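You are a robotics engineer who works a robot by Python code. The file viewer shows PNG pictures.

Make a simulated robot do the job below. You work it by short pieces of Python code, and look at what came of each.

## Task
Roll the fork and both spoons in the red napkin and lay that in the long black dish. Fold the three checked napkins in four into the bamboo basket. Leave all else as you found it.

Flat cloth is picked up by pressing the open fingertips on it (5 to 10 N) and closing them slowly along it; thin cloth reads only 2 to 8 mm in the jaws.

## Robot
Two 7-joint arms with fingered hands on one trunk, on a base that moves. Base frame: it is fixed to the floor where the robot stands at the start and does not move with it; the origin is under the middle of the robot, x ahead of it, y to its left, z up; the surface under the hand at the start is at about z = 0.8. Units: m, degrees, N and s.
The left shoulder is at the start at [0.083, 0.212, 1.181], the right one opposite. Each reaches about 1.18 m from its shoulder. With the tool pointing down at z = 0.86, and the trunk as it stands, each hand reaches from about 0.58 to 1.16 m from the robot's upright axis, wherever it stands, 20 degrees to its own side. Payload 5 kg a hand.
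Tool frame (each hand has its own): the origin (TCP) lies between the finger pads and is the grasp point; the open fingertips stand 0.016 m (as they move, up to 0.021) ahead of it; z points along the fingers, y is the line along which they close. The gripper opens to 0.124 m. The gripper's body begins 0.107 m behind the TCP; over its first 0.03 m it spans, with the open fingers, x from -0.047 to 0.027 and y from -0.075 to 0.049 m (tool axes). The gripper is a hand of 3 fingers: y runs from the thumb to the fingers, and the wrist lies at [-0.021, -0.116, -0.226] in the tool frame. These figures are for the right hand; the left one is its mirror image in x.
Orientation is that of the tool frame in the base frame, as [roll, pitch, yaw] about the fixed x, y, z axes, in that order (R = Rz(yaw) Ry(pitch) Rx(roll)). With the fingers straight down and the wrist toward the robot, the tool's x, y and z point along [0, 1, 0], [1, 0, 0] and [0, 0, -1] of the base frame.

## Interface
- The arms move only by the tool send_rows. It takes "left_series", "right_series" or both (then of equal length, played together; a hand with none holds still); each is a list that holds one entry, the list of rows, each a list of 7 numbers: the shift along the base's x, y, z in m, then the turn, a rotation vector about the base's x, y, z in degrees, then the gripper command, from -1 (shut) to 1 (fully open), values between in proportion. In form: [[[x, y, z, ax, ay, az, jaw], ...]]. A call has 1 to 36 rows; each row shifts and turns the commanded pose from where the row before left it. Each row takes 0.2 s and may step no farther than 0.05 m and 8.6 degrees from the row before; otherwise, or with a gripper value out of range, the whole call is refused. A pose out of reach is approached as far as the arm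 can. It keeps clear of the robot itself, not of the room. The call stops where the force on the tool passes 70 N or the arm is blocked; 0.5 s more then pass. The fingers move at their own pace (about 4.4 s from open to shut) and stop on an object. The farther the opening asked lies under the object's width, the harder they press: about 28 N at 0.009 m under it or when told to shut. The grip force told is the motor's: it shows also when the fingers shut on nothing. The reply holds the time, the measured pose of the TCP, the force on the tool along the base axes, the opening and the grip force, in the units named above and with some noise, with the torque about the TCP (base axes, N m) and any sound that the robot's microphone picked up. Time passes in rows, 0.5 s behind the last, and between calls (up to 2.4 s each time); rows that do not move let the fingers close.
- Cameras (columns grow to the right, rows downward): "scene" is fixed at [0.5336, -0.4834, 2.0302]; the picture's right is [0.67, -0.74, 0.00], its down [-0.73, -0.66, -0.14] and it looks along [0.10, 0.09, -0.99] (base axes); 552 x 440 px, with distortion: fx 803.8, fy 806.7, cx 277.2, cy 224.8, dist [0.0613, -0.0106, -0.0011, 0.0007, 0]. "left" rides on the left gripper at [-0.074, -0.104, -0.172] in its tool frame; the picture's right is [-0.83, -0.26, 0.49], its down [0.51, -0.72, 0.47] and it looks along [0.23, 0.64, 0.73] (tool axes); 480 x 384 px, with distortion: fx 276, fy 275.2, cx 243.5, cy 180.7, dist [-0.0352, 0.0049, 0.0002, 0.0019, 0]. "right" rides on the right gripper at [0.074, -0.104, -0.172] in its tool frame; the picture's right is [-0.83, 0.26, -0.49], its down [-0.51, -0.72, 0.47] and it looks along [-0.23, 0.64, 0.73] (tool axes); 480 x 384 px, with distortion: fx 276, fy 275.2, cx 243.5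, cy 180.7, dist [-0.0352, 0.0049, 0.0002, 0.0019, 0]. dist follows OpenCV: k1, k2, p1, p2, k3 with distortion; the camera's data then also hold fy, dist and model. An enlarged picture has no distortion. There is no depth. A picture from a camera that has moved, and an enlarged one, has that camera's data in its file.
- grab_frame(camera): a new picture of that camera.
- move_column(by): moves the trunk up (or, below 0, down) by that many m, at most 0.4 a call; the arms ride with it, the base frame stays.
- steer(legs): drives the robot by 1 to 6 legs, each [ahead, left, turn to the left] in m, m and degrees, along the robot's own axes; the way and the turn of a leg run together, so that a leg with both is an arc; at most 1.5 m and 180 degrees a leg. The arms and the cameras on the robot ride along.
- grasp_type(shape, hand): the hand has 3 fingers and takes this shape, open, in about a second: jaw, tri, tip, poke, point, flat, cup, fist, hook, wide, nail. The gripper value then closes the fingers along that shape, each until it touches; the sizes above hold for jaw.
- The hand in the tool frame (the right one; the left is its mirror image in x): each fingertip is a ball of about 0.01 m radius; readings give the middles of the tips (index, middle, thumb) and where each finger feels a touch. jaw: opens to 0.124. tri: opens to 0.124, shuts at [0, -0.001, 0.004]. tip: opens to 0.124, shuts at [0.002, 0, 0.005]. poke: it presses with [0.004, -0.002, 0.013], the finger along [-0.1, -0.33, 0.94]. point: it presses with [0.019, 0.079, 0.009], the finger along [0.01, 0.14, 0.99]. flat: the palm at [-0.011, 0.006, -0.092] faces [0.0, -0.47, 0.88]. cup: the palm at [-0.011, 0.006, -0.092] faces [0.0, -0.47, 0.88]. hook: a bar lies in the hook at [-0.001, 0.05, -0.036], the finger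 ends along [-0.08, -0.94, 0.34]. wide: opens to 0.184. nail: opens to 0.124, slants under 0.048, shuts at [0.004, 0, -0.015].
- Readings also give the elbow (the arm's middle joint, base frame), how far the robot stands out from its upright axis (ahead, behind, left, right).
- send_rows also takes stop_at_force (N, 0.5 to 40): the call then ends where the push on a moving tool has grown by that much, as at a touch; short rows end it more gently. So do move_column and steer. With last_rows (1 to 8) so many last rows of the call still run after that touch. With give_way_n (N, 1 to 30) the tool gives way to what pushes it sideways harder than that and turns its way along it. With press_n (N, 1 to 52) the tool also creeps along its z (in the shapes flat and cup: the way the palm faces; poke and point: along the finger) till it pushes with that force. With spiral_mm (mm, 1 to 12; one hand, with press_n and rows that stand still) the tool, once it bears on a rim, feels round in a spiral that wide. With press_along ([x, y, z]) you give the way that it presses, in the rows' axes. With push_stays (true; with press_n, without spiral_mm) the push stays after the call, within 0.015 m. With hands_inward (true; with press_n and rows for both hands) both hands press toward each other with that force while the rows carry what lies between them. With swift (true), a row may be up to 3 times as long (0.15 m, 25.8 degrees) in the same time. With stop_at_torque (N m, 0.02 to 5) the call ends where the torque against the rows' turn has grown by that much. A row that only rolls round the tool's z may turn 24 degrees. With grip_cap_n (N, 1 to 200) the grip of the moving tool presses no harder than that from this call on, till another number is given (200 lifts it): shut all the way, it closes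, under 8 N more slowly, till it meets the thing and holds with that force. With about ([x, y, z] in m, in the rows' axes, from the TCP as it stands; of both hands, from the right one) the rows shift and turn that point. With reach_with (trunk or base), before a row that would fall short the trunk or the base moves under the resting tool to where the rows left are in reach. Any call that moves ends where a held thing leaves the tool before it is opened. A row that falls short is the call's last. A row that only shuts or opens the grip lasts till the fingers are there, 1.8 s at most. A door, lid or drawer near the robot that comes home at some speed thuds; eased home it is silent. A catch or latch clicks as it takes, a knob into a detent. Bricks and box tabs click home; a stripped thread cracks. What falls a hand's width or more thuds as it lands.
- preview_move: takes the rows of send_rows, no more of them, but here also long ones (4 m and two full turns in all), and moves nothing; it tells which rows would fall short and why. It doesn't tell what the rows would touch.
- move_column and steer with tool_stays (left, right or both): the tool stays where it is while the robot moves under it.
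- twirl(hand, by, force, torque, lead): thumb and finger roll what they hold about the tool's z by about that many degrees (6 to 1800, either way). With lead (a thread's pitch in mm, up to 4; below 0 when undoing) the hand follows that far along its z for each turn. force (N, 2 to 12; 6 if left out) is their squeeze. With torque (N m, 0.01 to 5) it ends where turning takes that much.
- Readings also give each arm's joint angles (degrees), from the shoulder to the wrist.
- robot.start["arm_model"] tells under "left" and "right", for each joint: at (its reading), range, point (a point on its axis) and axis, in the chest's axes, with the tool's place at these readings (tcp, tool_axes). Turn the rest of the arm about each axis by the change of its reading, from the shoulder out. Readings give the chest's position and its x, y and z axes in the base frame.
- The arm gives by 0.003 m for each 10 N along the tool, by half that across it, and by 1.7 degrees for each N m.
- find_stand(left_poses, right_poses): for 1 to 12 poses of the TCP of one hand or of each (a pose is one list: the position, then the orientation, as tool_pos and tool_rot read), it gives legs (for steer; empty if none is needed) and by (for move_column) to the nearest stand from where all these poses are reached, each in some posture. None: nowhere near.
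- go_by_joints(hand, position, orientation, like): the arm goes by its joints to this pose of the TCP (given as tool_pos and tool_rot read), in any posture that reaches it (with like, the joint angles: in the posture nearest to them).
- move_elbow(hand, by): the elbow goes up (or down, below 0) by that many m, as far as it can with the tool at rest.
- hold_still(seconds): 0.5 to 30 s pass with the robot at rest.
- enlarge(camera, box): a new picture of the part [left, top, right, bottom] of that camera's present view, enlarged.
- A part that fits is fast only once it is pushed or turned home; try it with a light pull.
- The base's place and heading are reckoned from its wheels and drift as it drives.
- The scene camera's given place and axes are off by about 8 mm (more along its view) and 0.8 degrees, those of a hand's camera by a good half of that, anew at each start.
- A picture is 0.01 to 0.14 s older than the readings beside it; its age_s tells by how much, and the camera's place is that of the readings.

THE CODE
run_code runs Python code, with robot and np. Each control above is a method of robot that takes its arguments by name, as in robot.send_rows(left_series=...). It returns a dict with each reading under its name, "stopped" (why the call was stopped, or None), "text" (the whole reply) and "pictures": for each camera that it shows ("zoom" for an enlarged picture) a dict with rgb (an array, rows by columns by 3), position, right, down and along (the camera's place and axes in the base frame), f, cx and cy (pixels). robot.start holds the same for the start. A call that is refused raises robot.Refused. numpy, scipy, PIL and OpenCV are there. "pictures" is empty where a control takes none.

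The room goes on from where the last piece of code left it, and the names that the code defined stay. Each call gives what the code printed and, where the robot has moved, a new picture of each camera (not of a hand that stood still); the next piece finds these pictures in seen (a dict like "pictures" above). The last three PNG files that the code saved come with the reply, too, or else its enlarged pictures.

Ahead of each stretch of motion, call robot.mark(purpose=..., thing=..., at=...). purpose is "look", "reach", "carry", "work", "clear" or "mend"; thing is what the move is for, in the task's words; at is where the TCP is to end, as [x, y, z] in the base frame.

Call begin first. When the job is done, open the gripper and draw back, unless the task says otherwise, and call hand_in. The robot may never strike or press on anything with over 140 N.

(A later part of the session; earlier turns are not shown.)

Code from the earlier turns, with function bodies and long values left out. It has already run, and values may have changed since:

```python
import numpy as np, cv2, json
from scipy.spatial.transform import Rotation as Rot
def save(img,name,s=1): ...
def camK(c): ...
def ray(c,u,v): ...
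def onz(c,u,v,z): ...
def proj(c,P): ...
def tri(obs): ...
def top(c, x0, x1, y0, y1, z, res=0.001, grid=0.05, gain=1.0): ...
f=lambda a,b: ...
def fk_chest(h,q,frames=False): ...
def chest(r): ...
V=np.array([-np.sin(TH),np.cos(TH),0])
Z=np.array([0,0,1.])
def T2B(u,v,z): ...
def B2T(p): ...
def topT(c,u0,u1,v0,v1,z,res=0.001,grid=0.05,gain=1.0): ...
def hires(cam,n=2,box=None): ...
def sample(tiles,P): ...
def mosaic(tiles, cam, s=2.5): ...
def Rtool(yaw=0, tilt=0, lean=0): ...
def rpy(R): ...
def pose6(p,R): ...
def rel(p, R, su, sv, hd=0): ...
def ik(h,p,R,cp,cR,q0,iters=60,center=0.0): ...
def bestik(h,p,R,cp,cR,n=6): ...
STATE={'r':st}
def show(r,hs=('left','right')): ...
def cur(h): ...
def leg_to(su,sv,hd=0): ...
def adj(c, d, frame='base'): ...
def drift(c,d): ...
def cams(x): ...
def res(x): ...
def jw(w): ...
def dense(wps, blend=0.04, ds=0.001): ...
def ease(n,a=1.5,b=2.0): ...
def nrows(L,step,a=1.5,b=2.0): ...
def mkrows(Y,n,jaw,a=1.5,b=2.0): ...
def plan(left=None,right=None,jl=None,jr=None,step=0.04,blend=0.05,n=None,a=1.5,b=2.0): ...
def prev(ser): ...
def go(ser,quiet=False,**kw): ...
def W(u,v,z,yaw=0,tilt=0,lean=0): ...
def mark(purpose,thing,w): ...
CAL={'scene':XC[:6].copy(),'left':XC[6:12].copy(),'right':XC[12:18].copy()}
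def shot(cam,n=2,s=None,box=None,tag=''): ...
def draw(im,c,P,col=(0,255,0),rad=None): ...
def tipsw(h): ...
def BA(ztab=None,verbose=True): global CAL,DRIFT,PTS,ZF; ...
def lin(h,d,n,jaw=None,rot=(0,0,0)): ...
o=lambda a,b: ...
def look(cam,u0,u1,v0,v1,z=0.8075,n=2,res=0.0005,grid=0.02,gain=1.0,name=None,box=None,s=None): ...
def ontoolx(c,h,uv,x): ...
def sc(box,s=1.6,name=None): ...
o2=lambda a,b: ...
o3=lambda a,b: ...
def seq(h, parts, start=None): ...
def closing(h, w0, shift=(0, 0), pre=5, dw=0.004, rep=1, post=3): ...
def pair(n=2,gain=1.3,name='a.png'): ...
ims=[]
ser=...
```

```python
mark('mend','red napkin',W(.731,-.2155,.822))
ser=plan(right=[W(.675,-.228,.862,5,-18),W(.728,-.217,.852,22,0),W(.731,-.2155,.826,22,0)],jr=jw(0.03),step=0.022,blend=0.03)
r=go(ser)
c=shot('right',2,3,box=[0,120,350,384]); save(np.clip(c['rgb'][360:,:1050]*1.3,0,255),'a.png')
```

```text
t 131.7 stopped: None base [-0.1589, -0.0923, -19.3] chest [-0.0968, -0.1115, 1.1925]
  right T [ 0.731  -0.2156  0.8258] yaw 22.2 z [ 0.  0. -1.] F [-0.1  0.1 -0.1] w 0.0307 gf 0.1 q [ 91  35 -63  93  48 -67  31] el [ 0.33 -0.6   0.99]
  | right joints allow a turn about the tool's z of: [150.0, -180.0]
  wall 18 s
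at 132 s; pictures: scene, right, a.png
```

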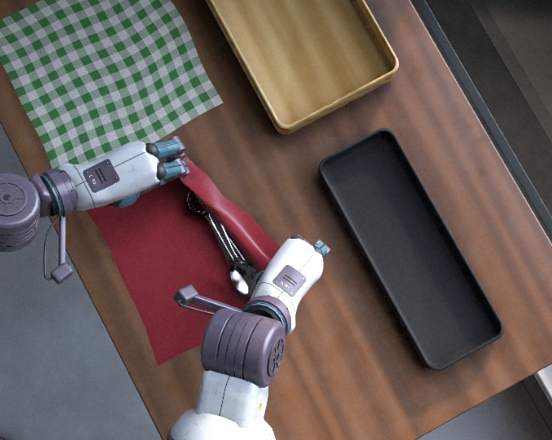

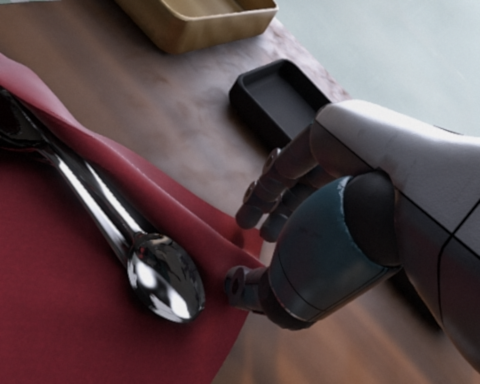

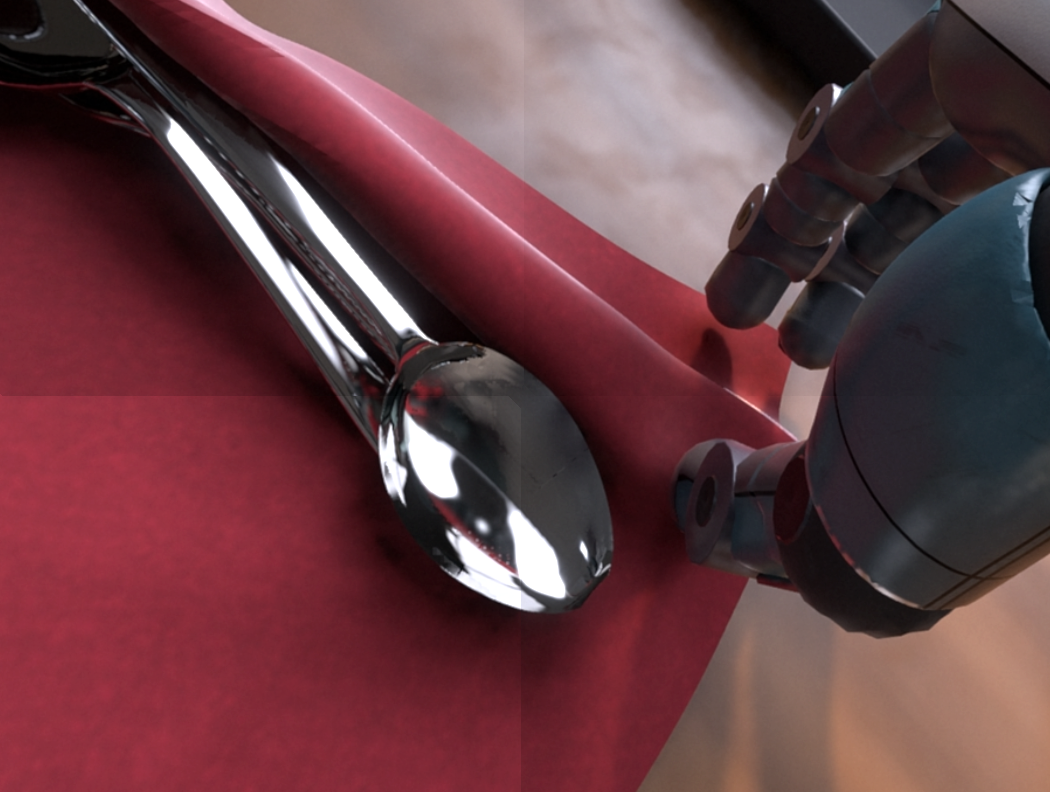

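```python
r=go({'right_series':[closing('right',0.03,(0,0),pre=5,rep=1,post=4)]},press_n=5,grip_cap_n=10)
print(r['right_fingertips'])
r=go({'right_series':[lin('right',(-0.002,0,0.008),2)+lin('right',(-0.012,-0.004,0.024),4)]})
print(r['right_fingertips'])
c=shot('right',2,3,box=[0,120,350,384]); save(np.clip(c['rgb'][360:,:1050]*1.3,0,255),'a.png')
```

```text
t 135.9 stopped: None base [-0.1589, -0.0923, -19.3] chest [-0.0972, -0.1113, 1.1925]
  right T [ 0.7315 -0.215   0.8187] yaw 22.2 z [ 0.    0.01 -1.  ] F [0.9 0.7 5.2] w 0.0122 gf 9.7 q [ 91  35 -63  93  48 -66  31] el [ 0.33 -0.6   0.99]
  | right joints allow a turn about the tool's z of: [150.0, -180.0]
  wall 25 s
[[0.0086, 0.0104, 0.0034], [-0.0145, 0.0126, 0.003], [0.0008, -0.0086, 0.0009]]
t 137.6 stopped: None base [-0.1589, -0.0923, -19.3] chest [-0.0967, -0.1115, 1.1924]
  right T [ 0.7169 -0.219   0.8476] yaw 22.2 z [ 0.  0. -1.] F [ 0.1  0.4 -0.4] w 0.0122 gf 9.8 q [ 92  37 -62  97  49 -69  32] el [ 0.32 -0.61  1.  ]
  | right joints allow a turn about the tool's z of: [150.0, -190.0]
  wall 10 s
[[0.0086, 0.0104, 0.0034], [-0.0145, 0.0126, 0.003], [0.0008, -0.0086, 0.0009]]
at 138 s; pictures: scene, right, a.png
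```

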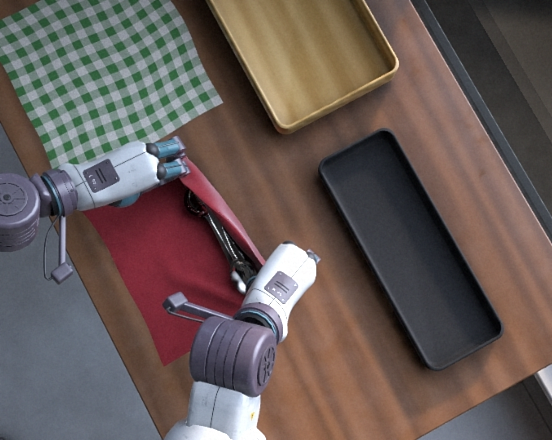

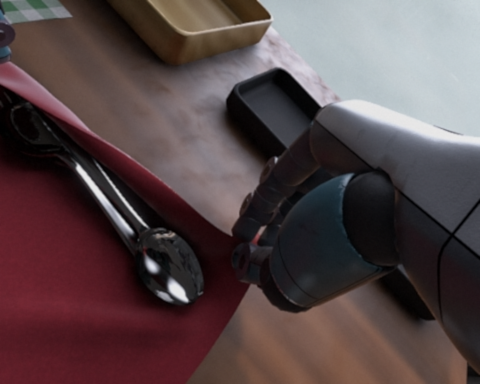

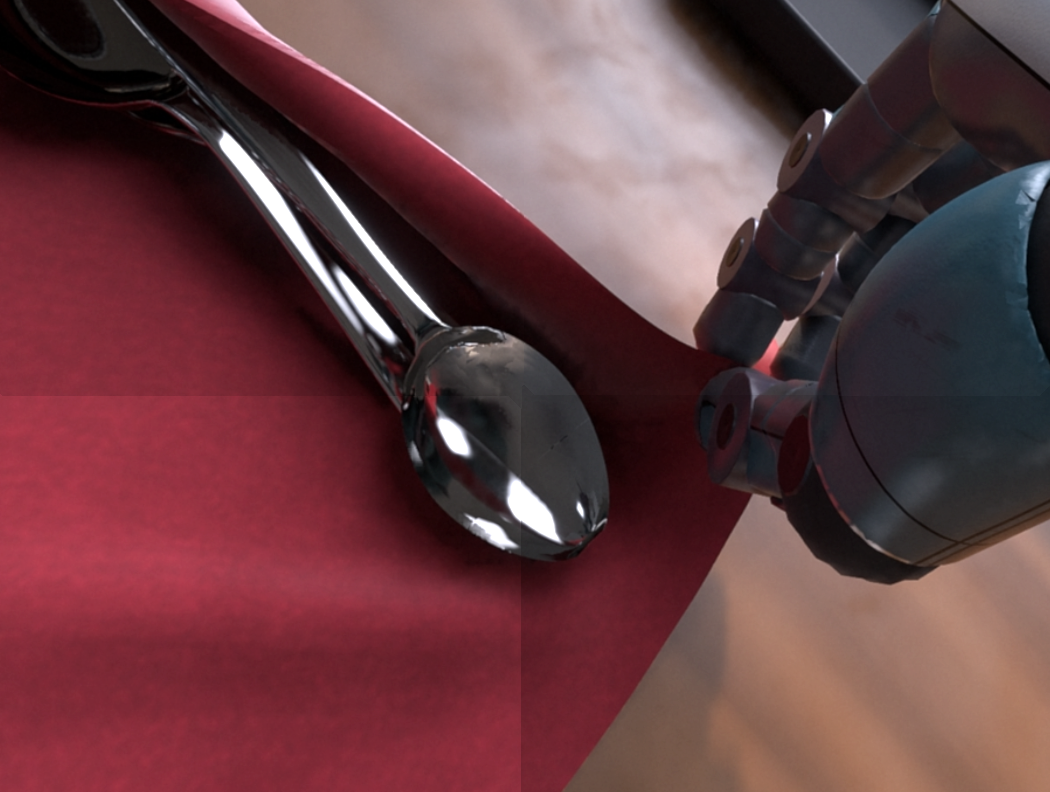

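```python
mark('work','red napkin',W(.642,-.23,.846))
ser=plan(left=[W(.644,-.008,.843,0,-30)],right=[W(.70,-.226,.858,14,-10),W(.672,-.231,.858,5,-22),W(.642,-.231,.846,0,-30)],step=0.018,blend=0.04)
r=go(ser)
a,b=pair()
zs=sc([120,130,330,330],2,'b.png')
```

```text
t 141.1 stopped: None base [-0.1589, -0.0923, -19.3] chest [-0.0967, -0.1114, 1.193]
  left T [ 0.6447 -0.0081  0.8436] yaw -0.4 z [ 0.5  -0.   -0.87] F [0.3 0.1 0. ] w 0.0032 gf 20.4 q [ 86  49 -76 121  -2 -71  81] el [0.24 0.42 1.  ]
  right T [ 0.6419 -0.2315  0.8454] yaw 0.0 z [ 0.5  -0.   -0.87] F [0.5 1.2 0.2] w 0.0122 gf 10.1 q [ 74  42 -61 121  -4 -74  70] el [ 0.23 -0.64  0.92]
  | left joints allow a turn about the tool's z of: [80.0, -90.0]
  | right joints allow a turn about the tool's z of: [90.0, -290.0]
  wall 24 s
at 141 s; pictures: scene, right, left, a.png, b.png
```

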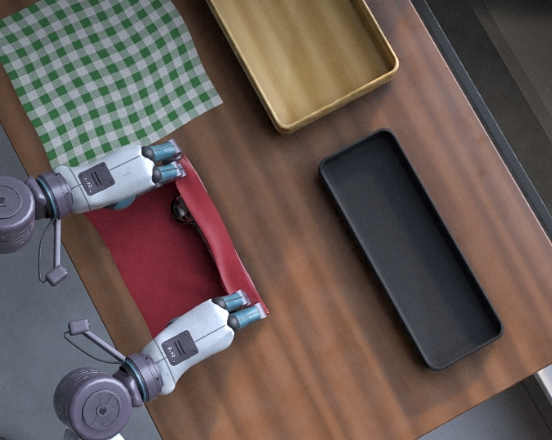

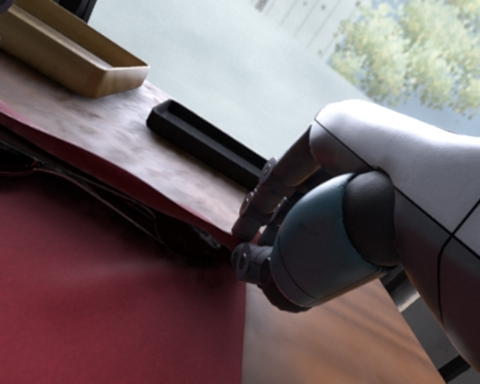

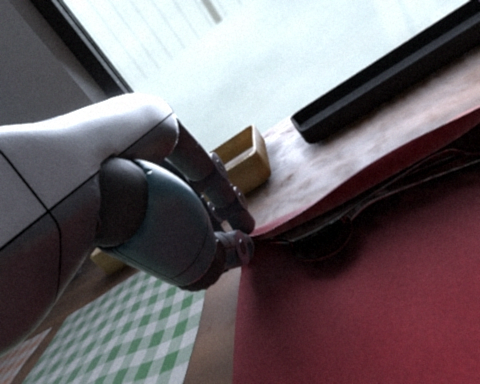

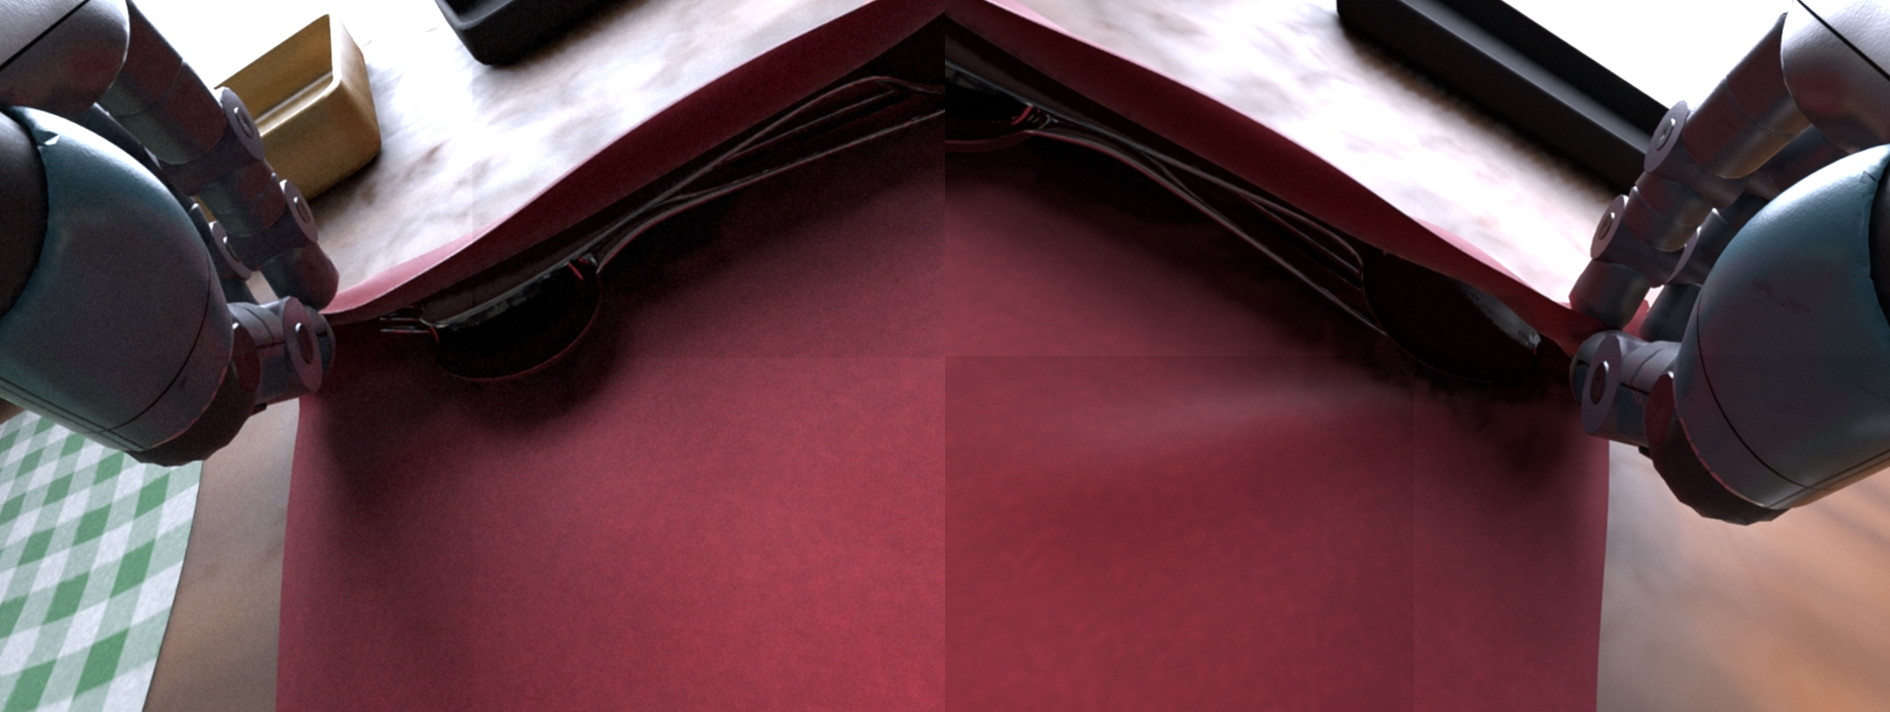

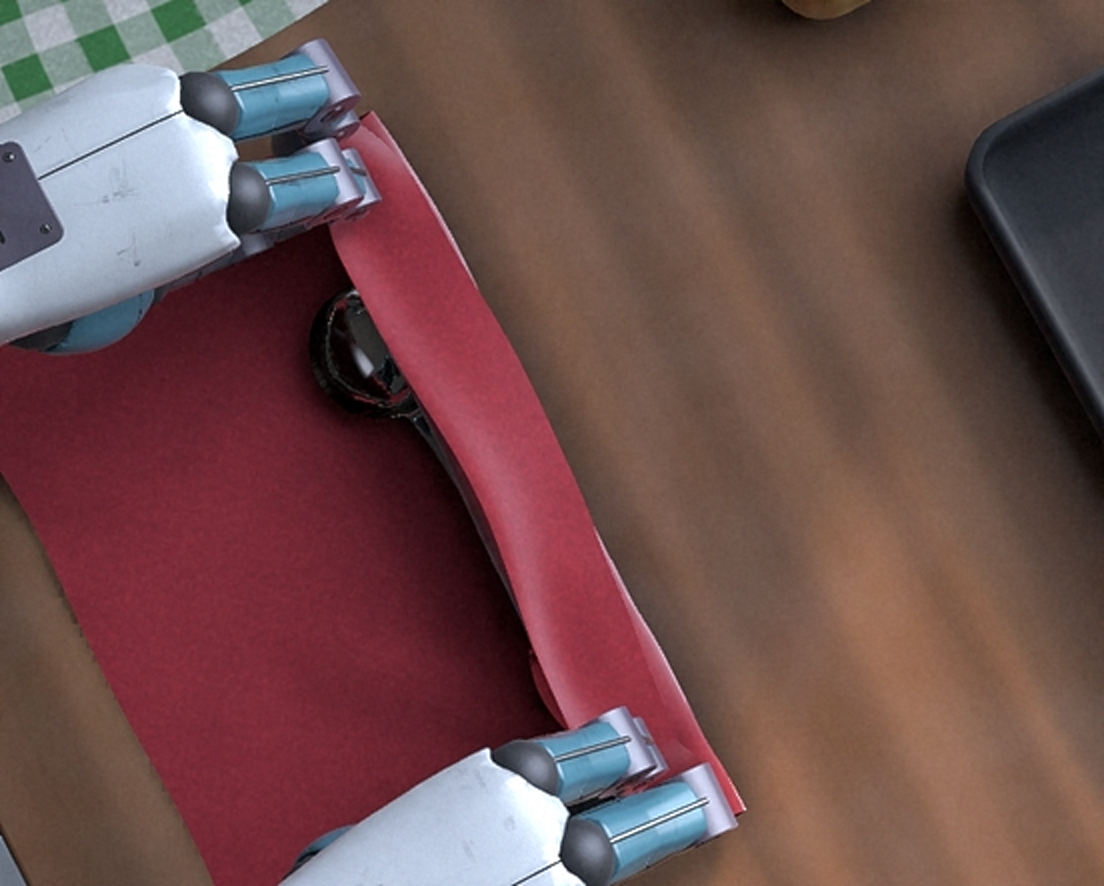

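```python
mark('clear','red napkin',W(.58,-.23,.87))
ser={h+'_series':[lin(h,(0,0,-0.003),1)+lin(h,(0,0,0),1,jw(0.016))+lin(h,(0,0,0),1,jw(0.028))+seq(h,[([W(.62,v,.846,0,-28),W(.56,v,.872,0,-8)],jw(0.03),8,dict(b=2))],start=(cur(h)[0]-0.003*Z,cur(h)[1]))] for h,v in(('left',-.004),('right',-.231))}
r=go(ser)
a,b=pair()
c,im=look('scene',0.44,0.86,-0.36,0.08,z=0.82,n=2,box=[40,100,400,420],s=3,name='b.png')
```

```text
t 144.9 stopped: None base [-0.1589, -0.0923, -19.3] chest [-0.0969, -0.1115, 1.193]
  left T [ 0.5597 -0.0038  0.8722] yaw -0.2 z [ 0.14  0.   -0.99] F [-0.   0.3  0.1] w 0.0291 gf 0.1 q [ 93  51 -72 128  30 -83  73] el [0.25 0.43 1.04]
  right T [ 0.5599 -0.231   0.8726] yaw -0.0 z [ 0.15  0.   -0.99] F [0.2 0.5 0.1] w 0.0278 gf 0.1 q [ 78  42 -56 128  24 -92  64] el [ 0.26 -0.64  0.94]
  | left joints allow a turn about the tool's z of: [240.0, -90.0]
  | right joints allow a turn about the tool's z of: [30.0, -250.0]
  wall 11 s
at 145 s; pictures: scene, right, left, a.png, b.png
```

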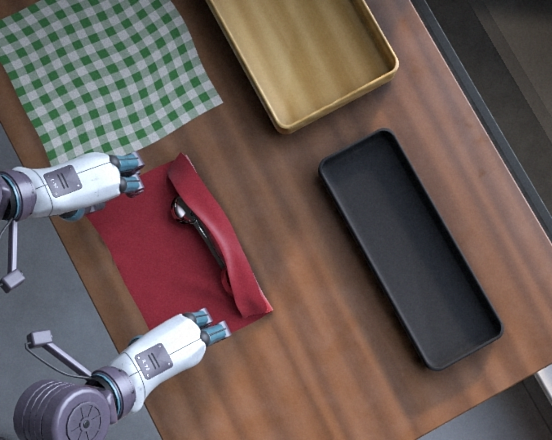

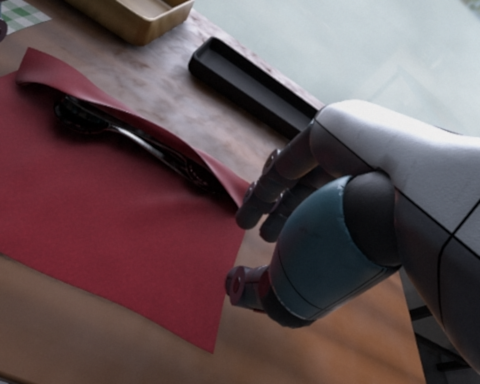

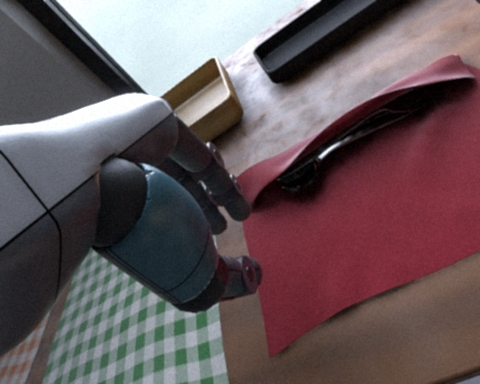

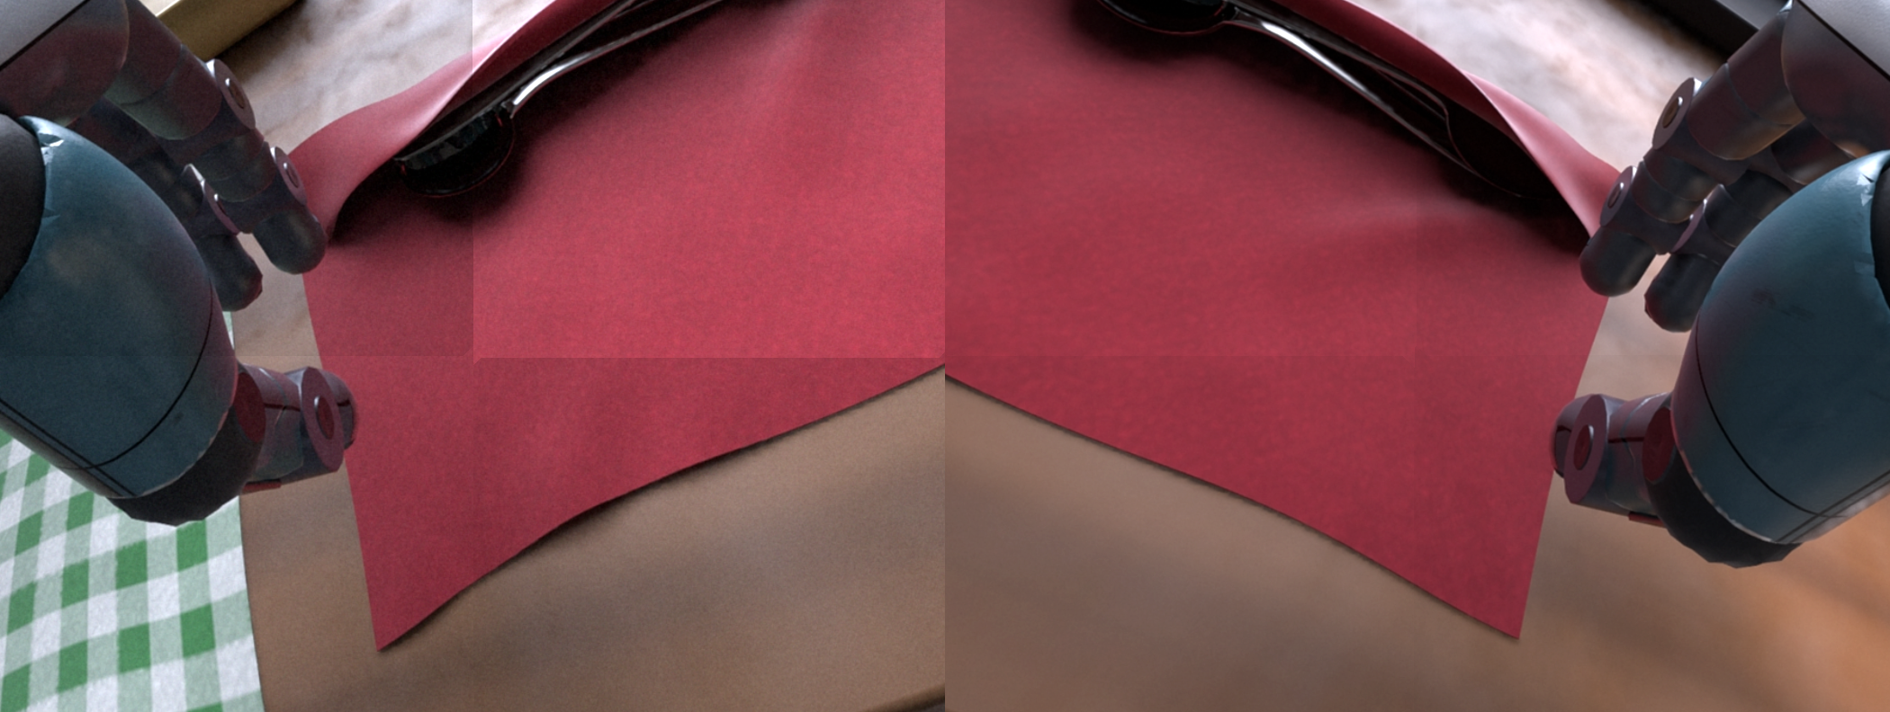

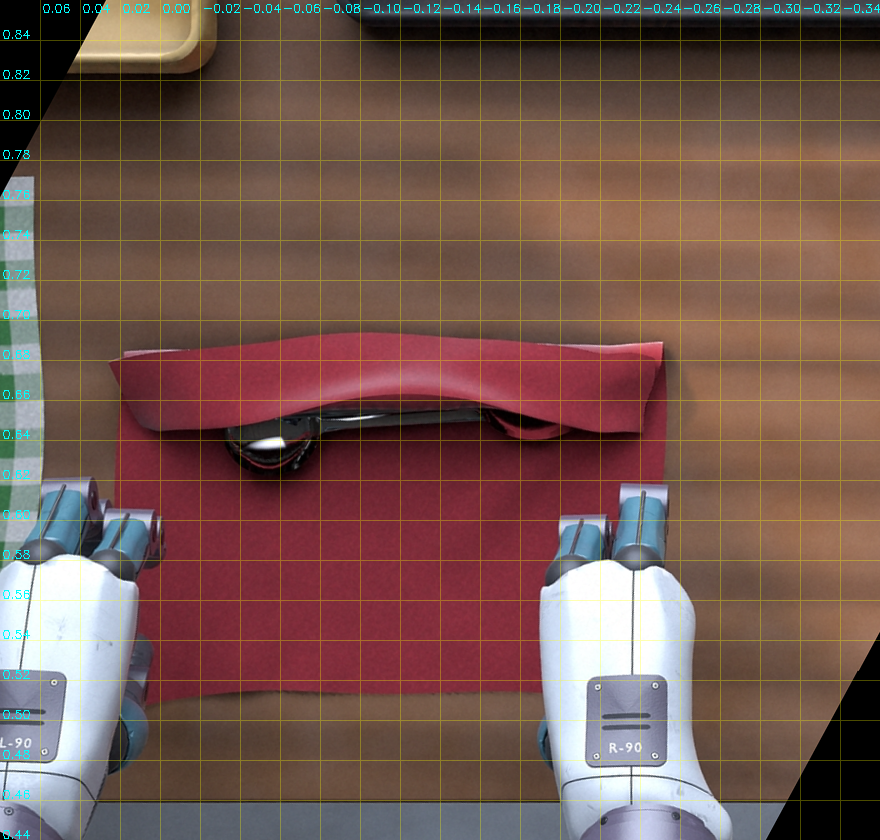

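```python
def hz(h,box,s=2,gain=1.0,name=None):
    z=adj(robot.enlarge(camera=h,box=box)['pictures']['zoom'],CAL[h],'cam')
    z['rgb']=np.clip(cv2.resize(z['rgb'],None,fx=s,fy=s,interpolation=cv2.INTER_CUBIC)*gain,0,255).astype(np.uint8); z['f']*=s; z['cx']=(z['cx']+.5)*s-.5; z['cy']=(z['cy']+.5)*s-.5
    if name: save(z['rgb'],name)
    return z
zl=hz('left',[230,30,480,230],2.5,1.7,'a.png'); zr=hz('right',[0,30,260,238],2.5,1.7,'b.png'); zs=sc([120,140,330,330],2,'c.png')
```

```text
at 145 s; pictures: a.png, b.png, c.png
```

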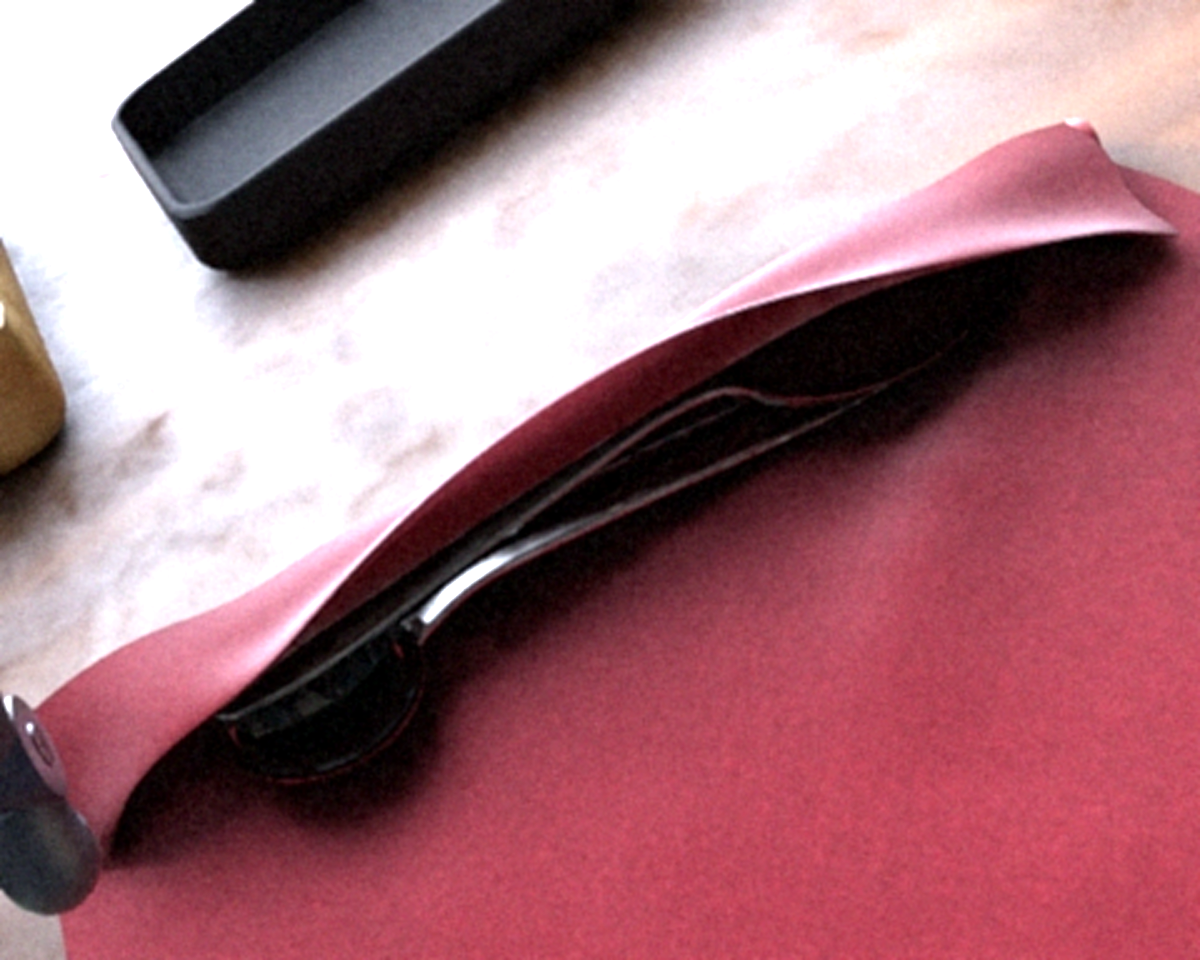

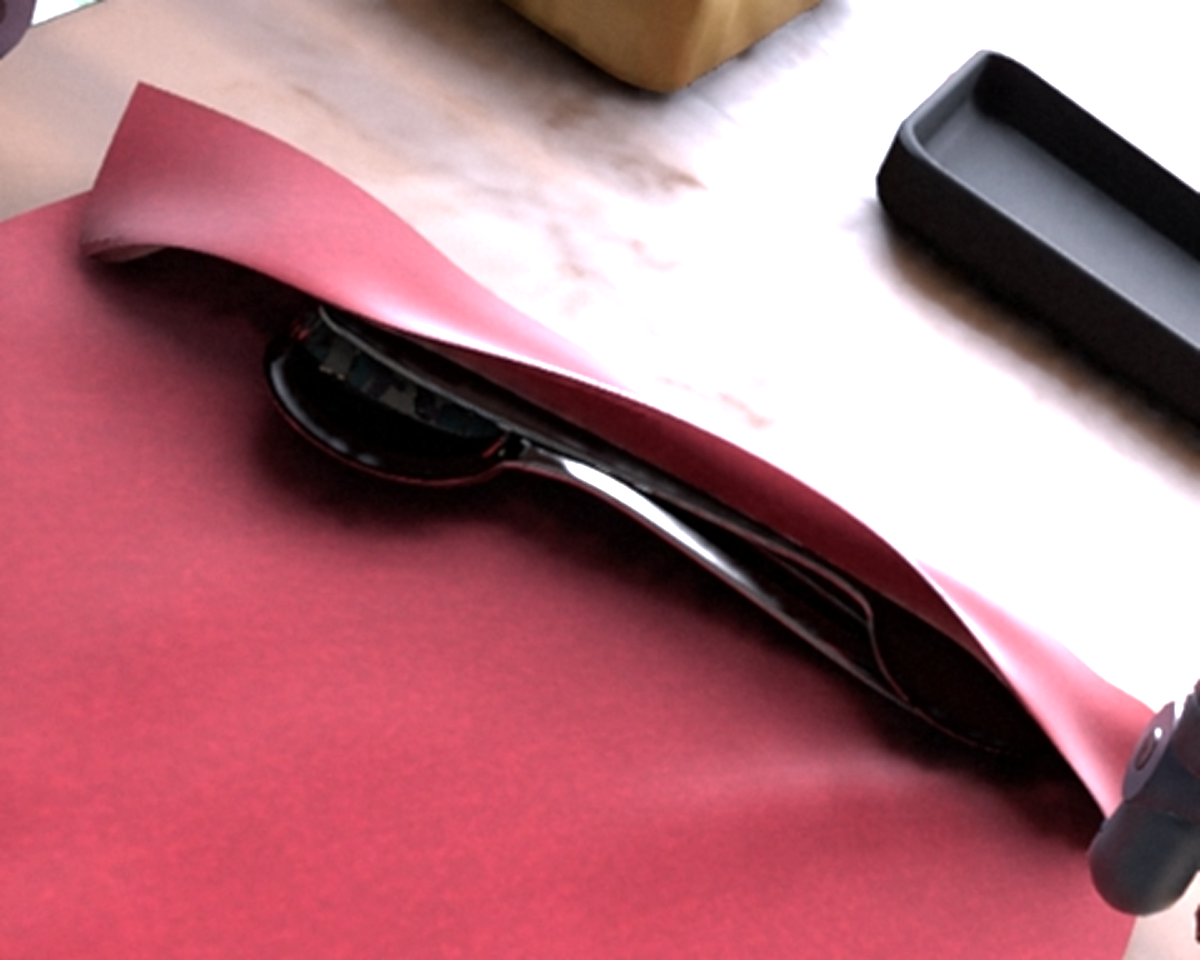

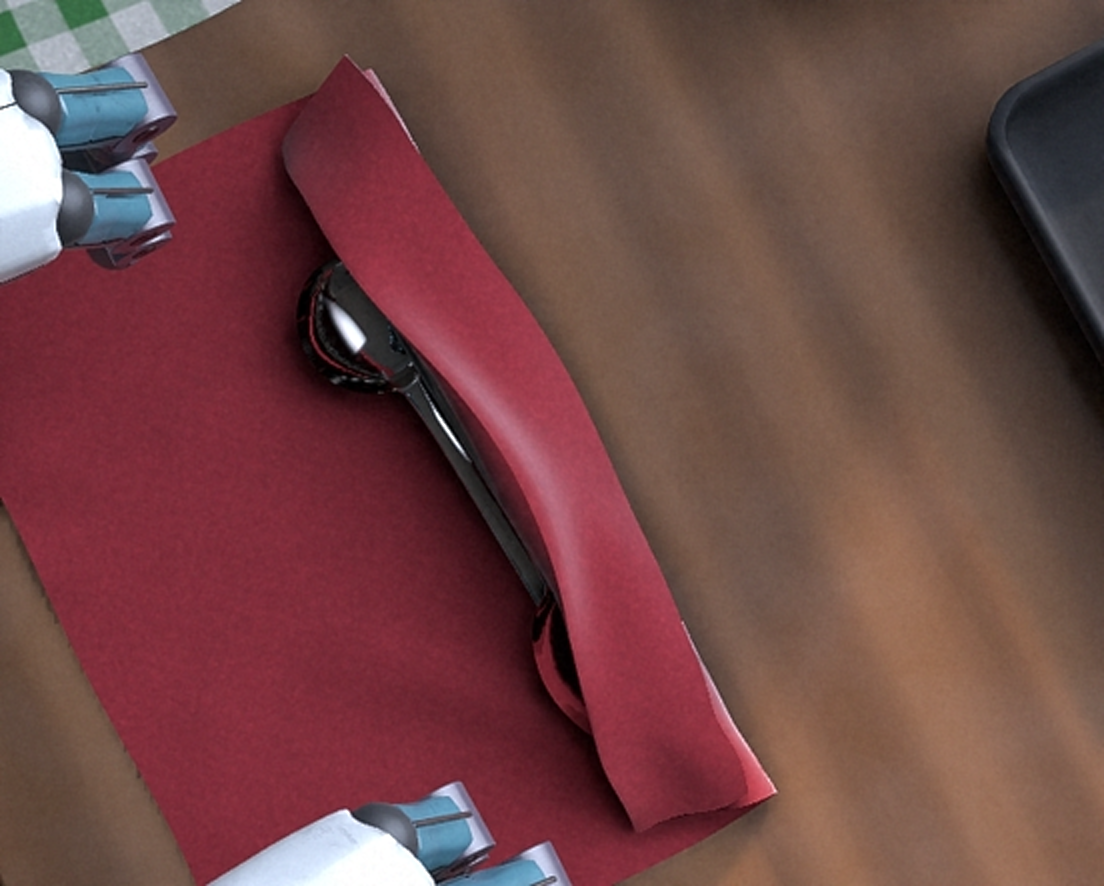

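```python
def atu(c,uv,u):
    p,d=ray(c,*uv); pt=B2T(p);dt=B2T(d); return pt+dt*(u-pt[0])/dt[0]
for nm,ob in (('L corner',[(zs,347,55),(zr,140,82)]),('R corner',[(zs,745,803),(zl,1068,122)]),('R ridge end',[(zs,637,831),(zl,1177,233)]),('L ridge end',[(zs,285,165),(zr,82,245)]),('sp1 junction',[(zs,403,378),(zl,422,628),(zr,515,455)]),('sp2 end',[(zl,220,718),(zr,322,310)]),('sp2 neck',[(zl,738,392),(zr,868,610)])):
    X,e=tri(ob); print(nm,B2T(X).round(4),np.round(e,4))
def cross(c,uv,curve):
    # where the ray meets a top-view curve u(v)
    p,d=ray(c,*uv); pt=B2T(p);dt=B2T(d); ts=np.linspace(0.1,0.5,2000); Q=pt+ts[:,None]*dt
    return Q[np.argmin(np.abs(Q[:,0]-curve(Q[:,1])))]
edge=lambda v:np.interp(-v,[-0.025,0.01,0.05,0.10,0.14,0.18,0.22,0.25],[.679,.684,.688,.6935,.691,.688,.683,.681])
ridge=lambda v:np.interp(-v,[0,0.04,0.08,0.12,0.16,0.2,0.24],[.645,.648,.658,.664,.660,.647,.644])
print('hem edge (right cam)',[cross(zr,uv,edge).round(3) for uv in ((250,127),(350,183),(450,263),(560,338),(1000,620),(1120,690))])
print('hem edge (left cam)',[cross(zl,uv,edge).round(3) for uv in ((130,645),(240,598),(340,540),(790,252),(900,198),(1000,145))])
print('ridge top',[cross(zr,uv,lambda v:ridge(v)+0.006).round(3) for uv in ((650,402),(760,458),(870,528))],[cross(zl,uv,lambda v:ridge(v)+0.006).round(3) for uv in ((450,478),(560,400),(660,343))])
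print('ridge low',[cross(zr,uv,ridge).round(3) for uv in ((200,252),(330,305),(450,345),(1000,680),(1060,750))])
```

```text
L corner [0.6793 0.0243 0.8278] [0.0006 0.0006]
R corner [ 0.6771 -0.2516  0.8174] [0.0027 0.0027]
R ridge end [ 0.6416 -0.2438  0.8105] [0.004 0.004]
L ridge end [0.6439 0.0065 0.8132] [0.0022 0.0022]
sp1 junction [ 0.6447 -0.0821  0.82  ] [0.0053 0.0074 0.0023]
sp2 end [ 0.6331 -0.0432  0.8378] [0.0024 0.0024]
sp2 neck [ 0.635  -0.1604  0.8409] [0.0025 0.0025]
hem edge (right cam) [array([0.682, 0.004, 0.831]), array([ 0.685, -0.017,  0.83 ]), array([ 0.687, -0.04 ,  0.823]), array([ 0.69 , -0.066,  0.819]), array([ 0.687, -0.192,  0.817]), array([ 0.683, -0.228,  0.821])]
hem edge (left cam) [array([ 0.686, -0.027,  0.822]), array([ 0.689, -0.056,  0.814]), array([ 0.692, -0.084,  0.81 ]), array([ 0.686, -0.2  ,  0.818]), array([ 0.683, -0.223,  0.817]), array([ 0.681, -0.244,  0.817])]
ridge top [array([ 0.666, -0.097,  0.836]), array([ 0.67 , -0.122,  0.836]), array([ 0.667, -0.152,  0.838])] [array([ 0.669, -0.111,  0.828]), array([ 0.668, -0.139,  0.831]), array([ 0.666, -0.161,  0.832])]
ridge low [array([ 0.646, -0.012,  0.826]), array([ 0.648, -0.037,  0.829]), array([ 0.653, -0.059,  0.832]), array([ 0.649, -0.195,  0.834]), array([ 0.646, -0.216,  0.827])]
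at 145 s; pictures: none, as the robot has not moved
```

```python
print('near-left corner by left cam',B2T(onz(a,380/0.9+390,651/0.9+360,0.8045)))
print('near-right corner by right cam',B2T(onz(b,1519/0.9-1050,638/0.9+360,0.8075)))
print('R corner by left',B2T(onz(zl,1068,122,0.814)),'by scene',B2T(onz(zs,745,803,0.817)))
LOFF=np.array([-0.005,-0.008,-0.003])
def tipW(h,u,v,z,R,tip):
    p=T2B(u,v,z)-R@np.array(tip)
    return (p+(T2B(*LOFF) if h=='left' else 0),R)
def Rw(yaw,wt=0): return Rot.from_rotvec(V*np.radians(wt)).as_matrix()@Rtool(yaw)
SG={'left':1,'right':-1}
def stroke(h,pts,vc=-0.115):
    s=SG[h]; return [tipW(h,u,vc+s*d,z,Rw(-s*yw,wt),[-s*0.008,0.044,0.0045]) for u,d,z,yw,wt in pts]
PA=[(0.70,0.047,0.872,20,18),(0.718,0.045,0.85,20,22),(0.715,0.045,0.8195,20,22)]
PB=[(0.691,0.045,0.8195,20,22),(0.687,0.045,0.836,20,22),(0.674,0.047,0.847,20,18),(0.645,0.052,0.847,20,12)]
ser=plan(left=stroke('left',PA+PB),right=stroke('right',PA+PB),jl=jw(0.07),jr=jw(0.07),step=0.03,blend=0.01); prev(ser)
for h in('left','right'):
    p,R=stroke(h,PA)[-1]; s=SG[h]
    print(h,'tcp',B2T(p).round(3),'mid',B2T(p+R@[s*0.016,0.045,0.0045]).round(3),'thumb',B2T(p+R@[0,-0.045,0.003]).round(3),'cam',B2T(p+R@[-s*0.074,-0.104,-0.172]).round(3),'wrist',B2T(p+R@[s*0.021,-0.116,-0.226]).round(3))
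```

```text
near-left corner by left cam [0.49681763 0.02162979 0.8045    ]
near-right corner by right cam [ 0.50455457 -0.25049591  0.8075    ]
R corner by left [ 0.67939883 -0.25653668  0.814     ] by scene [ 0.67872144 -0.24946913  0.817     ]
preview [13, 13] every row is in reach
left fingertips at the last pose, as now bent (base frame): [[0.565, -0.267, 0.847], [0.58, -0.249, 0.845], [0.532, -0.229, 0.858]]
right fingertips at the last pose, as now bent (base frame): [[0.534, -0.372, 0.85], [0.535, -0.395, 0.849], [0.486, -0.382, 0.861]]
left tcp [ 0.676 -0.055  0.835] mid [ 0.718 -0.056  0.813] thumb [ 0.636 -0.04   0.848] cam [ 0.626 -0.089  1.041] wrist [0.666 0.004 1.083]
right tcp [ 0.681 -0.183  0.838] mid [ 0.723 -0.182  0.816] thumb [ 0.641 -0.198  0.851] cam [ 0.631 -0.149  1.044] wrist [ 0.671 -0.242  1.086]
at 145 s; pictures: scene
```

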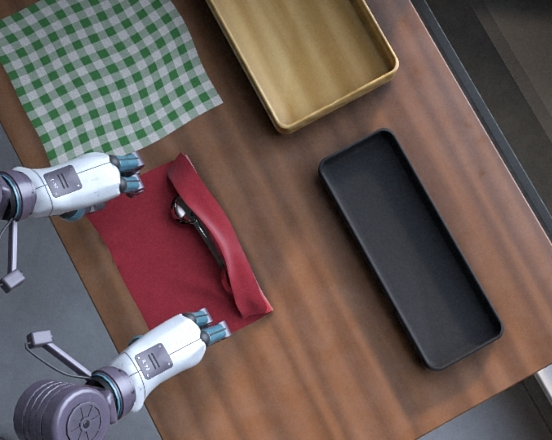

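```python
PA=[(0.665,0.075,0.878,10,8),(0.712,0.046,0.862,20,20),(0.716,0.045,0.8225,20,20)]
mark('work','red napkin',stroke('right',PA)[-1])
ser=plan(left=stroke('left',PA),right=stroke('right',PA),jl=jw(0.07),jr=jw(0.07),step=0.025,blend=0.03,b=3)
r=go(ser)
for h in('left','right'): print(h,[B2T(t).round(3) for t in tipsw(h)])
a,b=pair()
zs=sc([120,140,330,330],2,'b.png')
```

```text
t 147.8 stopped: None base [-0.1589, -0.0923, -19.3] chest [-0.0969, -0.1114, 1.1929]
  left T [ 0.6757 -0.0555  0.8371] yaw -20.8 z [-0.34 -0.   -0.94] F [-0.1  0.1  0.3] w 0.0675 gf 0.0 q [100  35 -70  89  68 -78  33] el [0.35 0.32 1.04]
  right T [ 0.6816 -0.1825  0.8404] yaw 21.2 z [-0.35 -0.   -0.94] F [-0.2  0.   0.1] w 0.0678 gf 0.1 q [ 90  27 -55  87  58 -88  30] el [ 0.35 -0.54  0.98]
  | left joints allow a turn about the tool's z of: [120.0, -60.0]
  | right joints allow a turn about the tool's z of: [140.0, -110.0]
  wall 2 s
left [array([ 0.71 , -0.077,  0.82 ]), array([ 0.718, -0.055,  0.816]), array([ 0.634, -0.04 ,  0.847])]
right [array([ 0.717, -0.16 ,  0.822]), array([ 0.725, -0.181,  0.819]), array([ 0.639, -0.198,  0.852])]
at 148 s; pictures: scene, right, left, a.png, b.png
```

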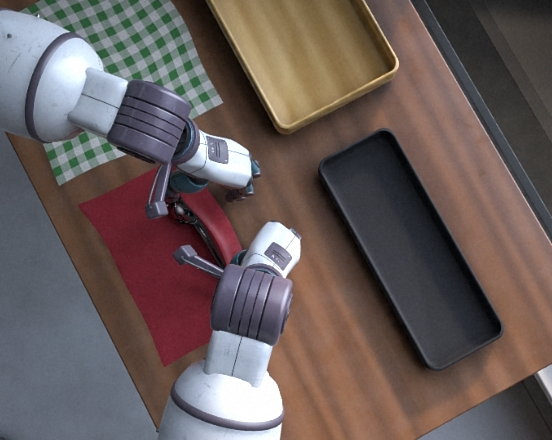

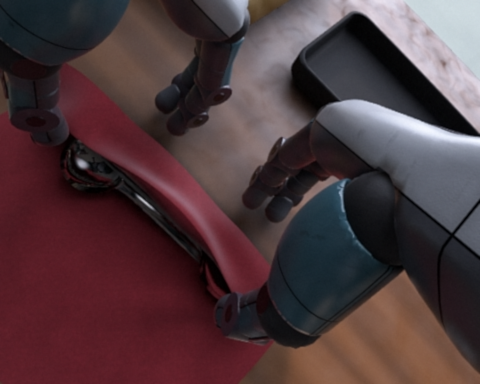

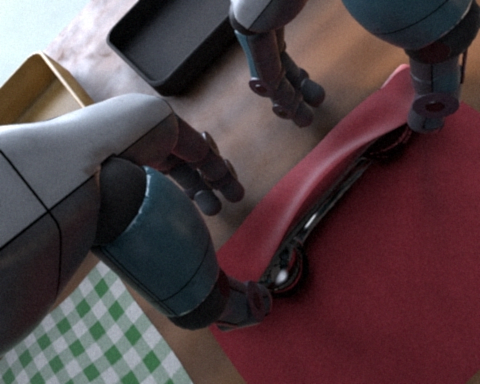

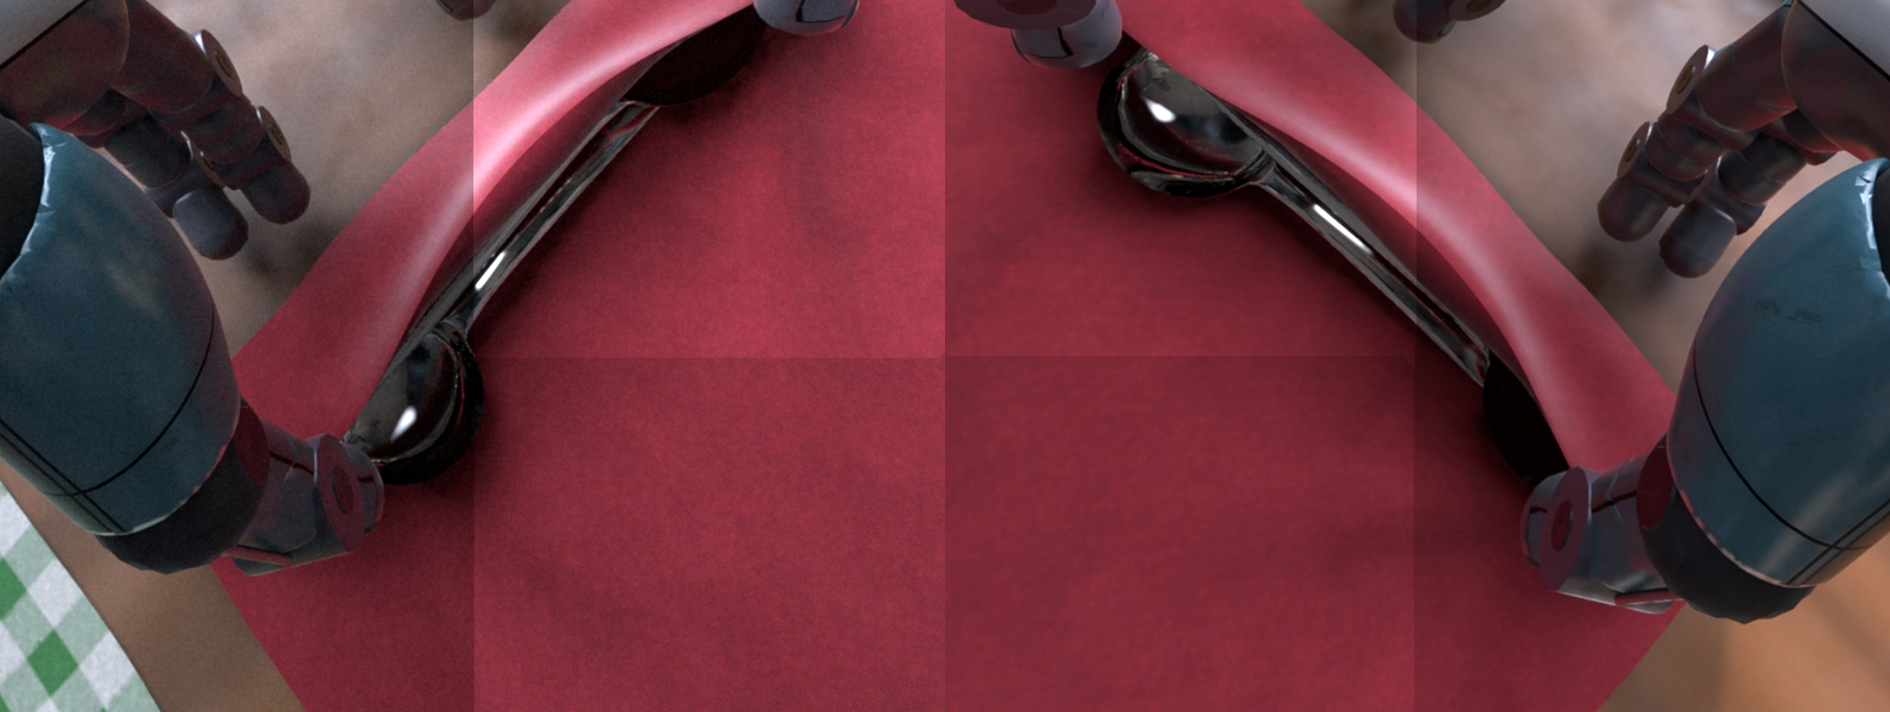

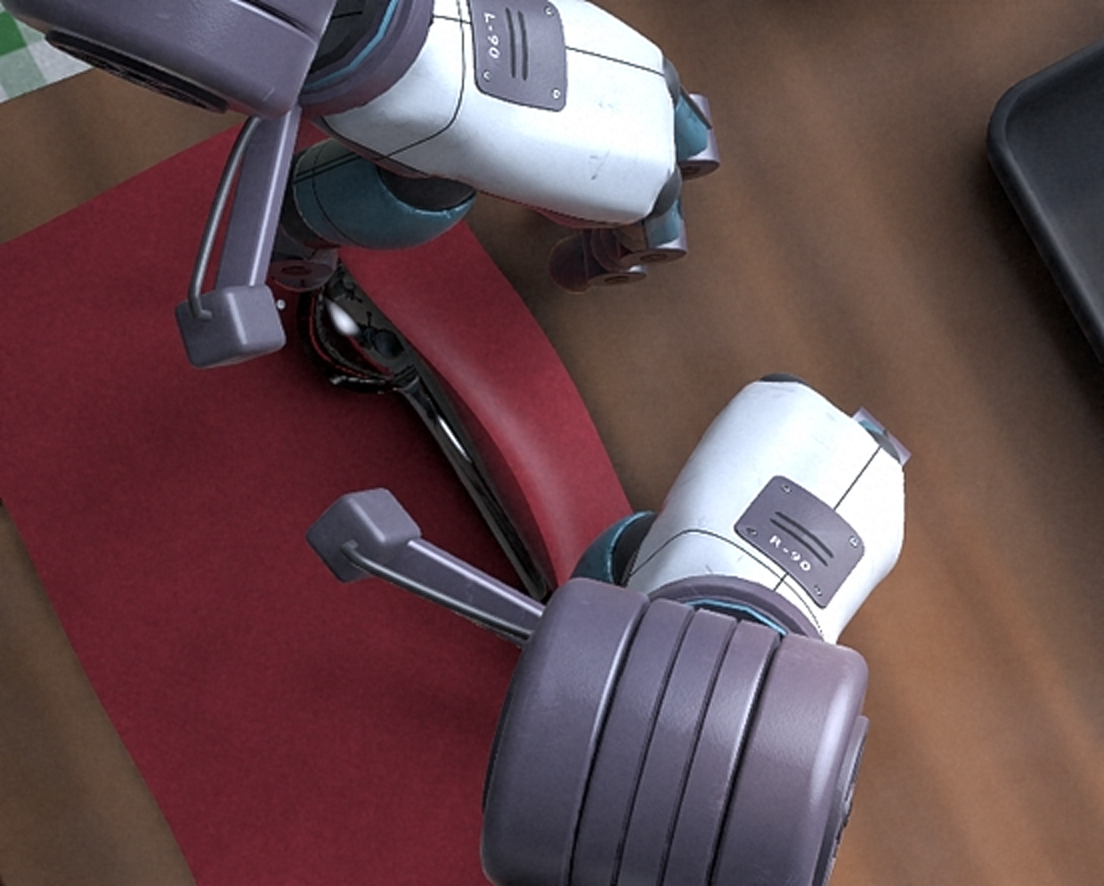

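```python
pl=lambda x,y:(x/0.9+390,y/0.9+360); pr=lambda x,y:(x/0.9-1050,y/0.9+360)
print([cross(b,pr(*uv),edge).round(3) for uv in ((1300,8),(1380,72),(1450,135),(1550,240),(1650,355))])
aa=dict(a); aa['position']=a['position']-T2B(*LOFF)
print([cross(aa,pl(*uv),edge).round(3) for uv in ((250,342),(330,243),(420,155),(500,67))])
```

```text
[array([ 0.688, -0.046,  0.817]), array([ 0.691, -0.077,  0.82 ]), array([ 0.693, -0.105,  0.82 ]), array([ 0.69 , -0.149,  0.829]), array([ 0.687, -0.192,  0.835])]
[array([ 0.687, -0.036,  0.833]), array([ 0.69 , -0.072,  0.832]), array([ 0.693, -0.11 ,  0.821]), array([ 0.691, -0.143,  0.832])]
at 148 s; pictures: none, as the robot has not moved
```

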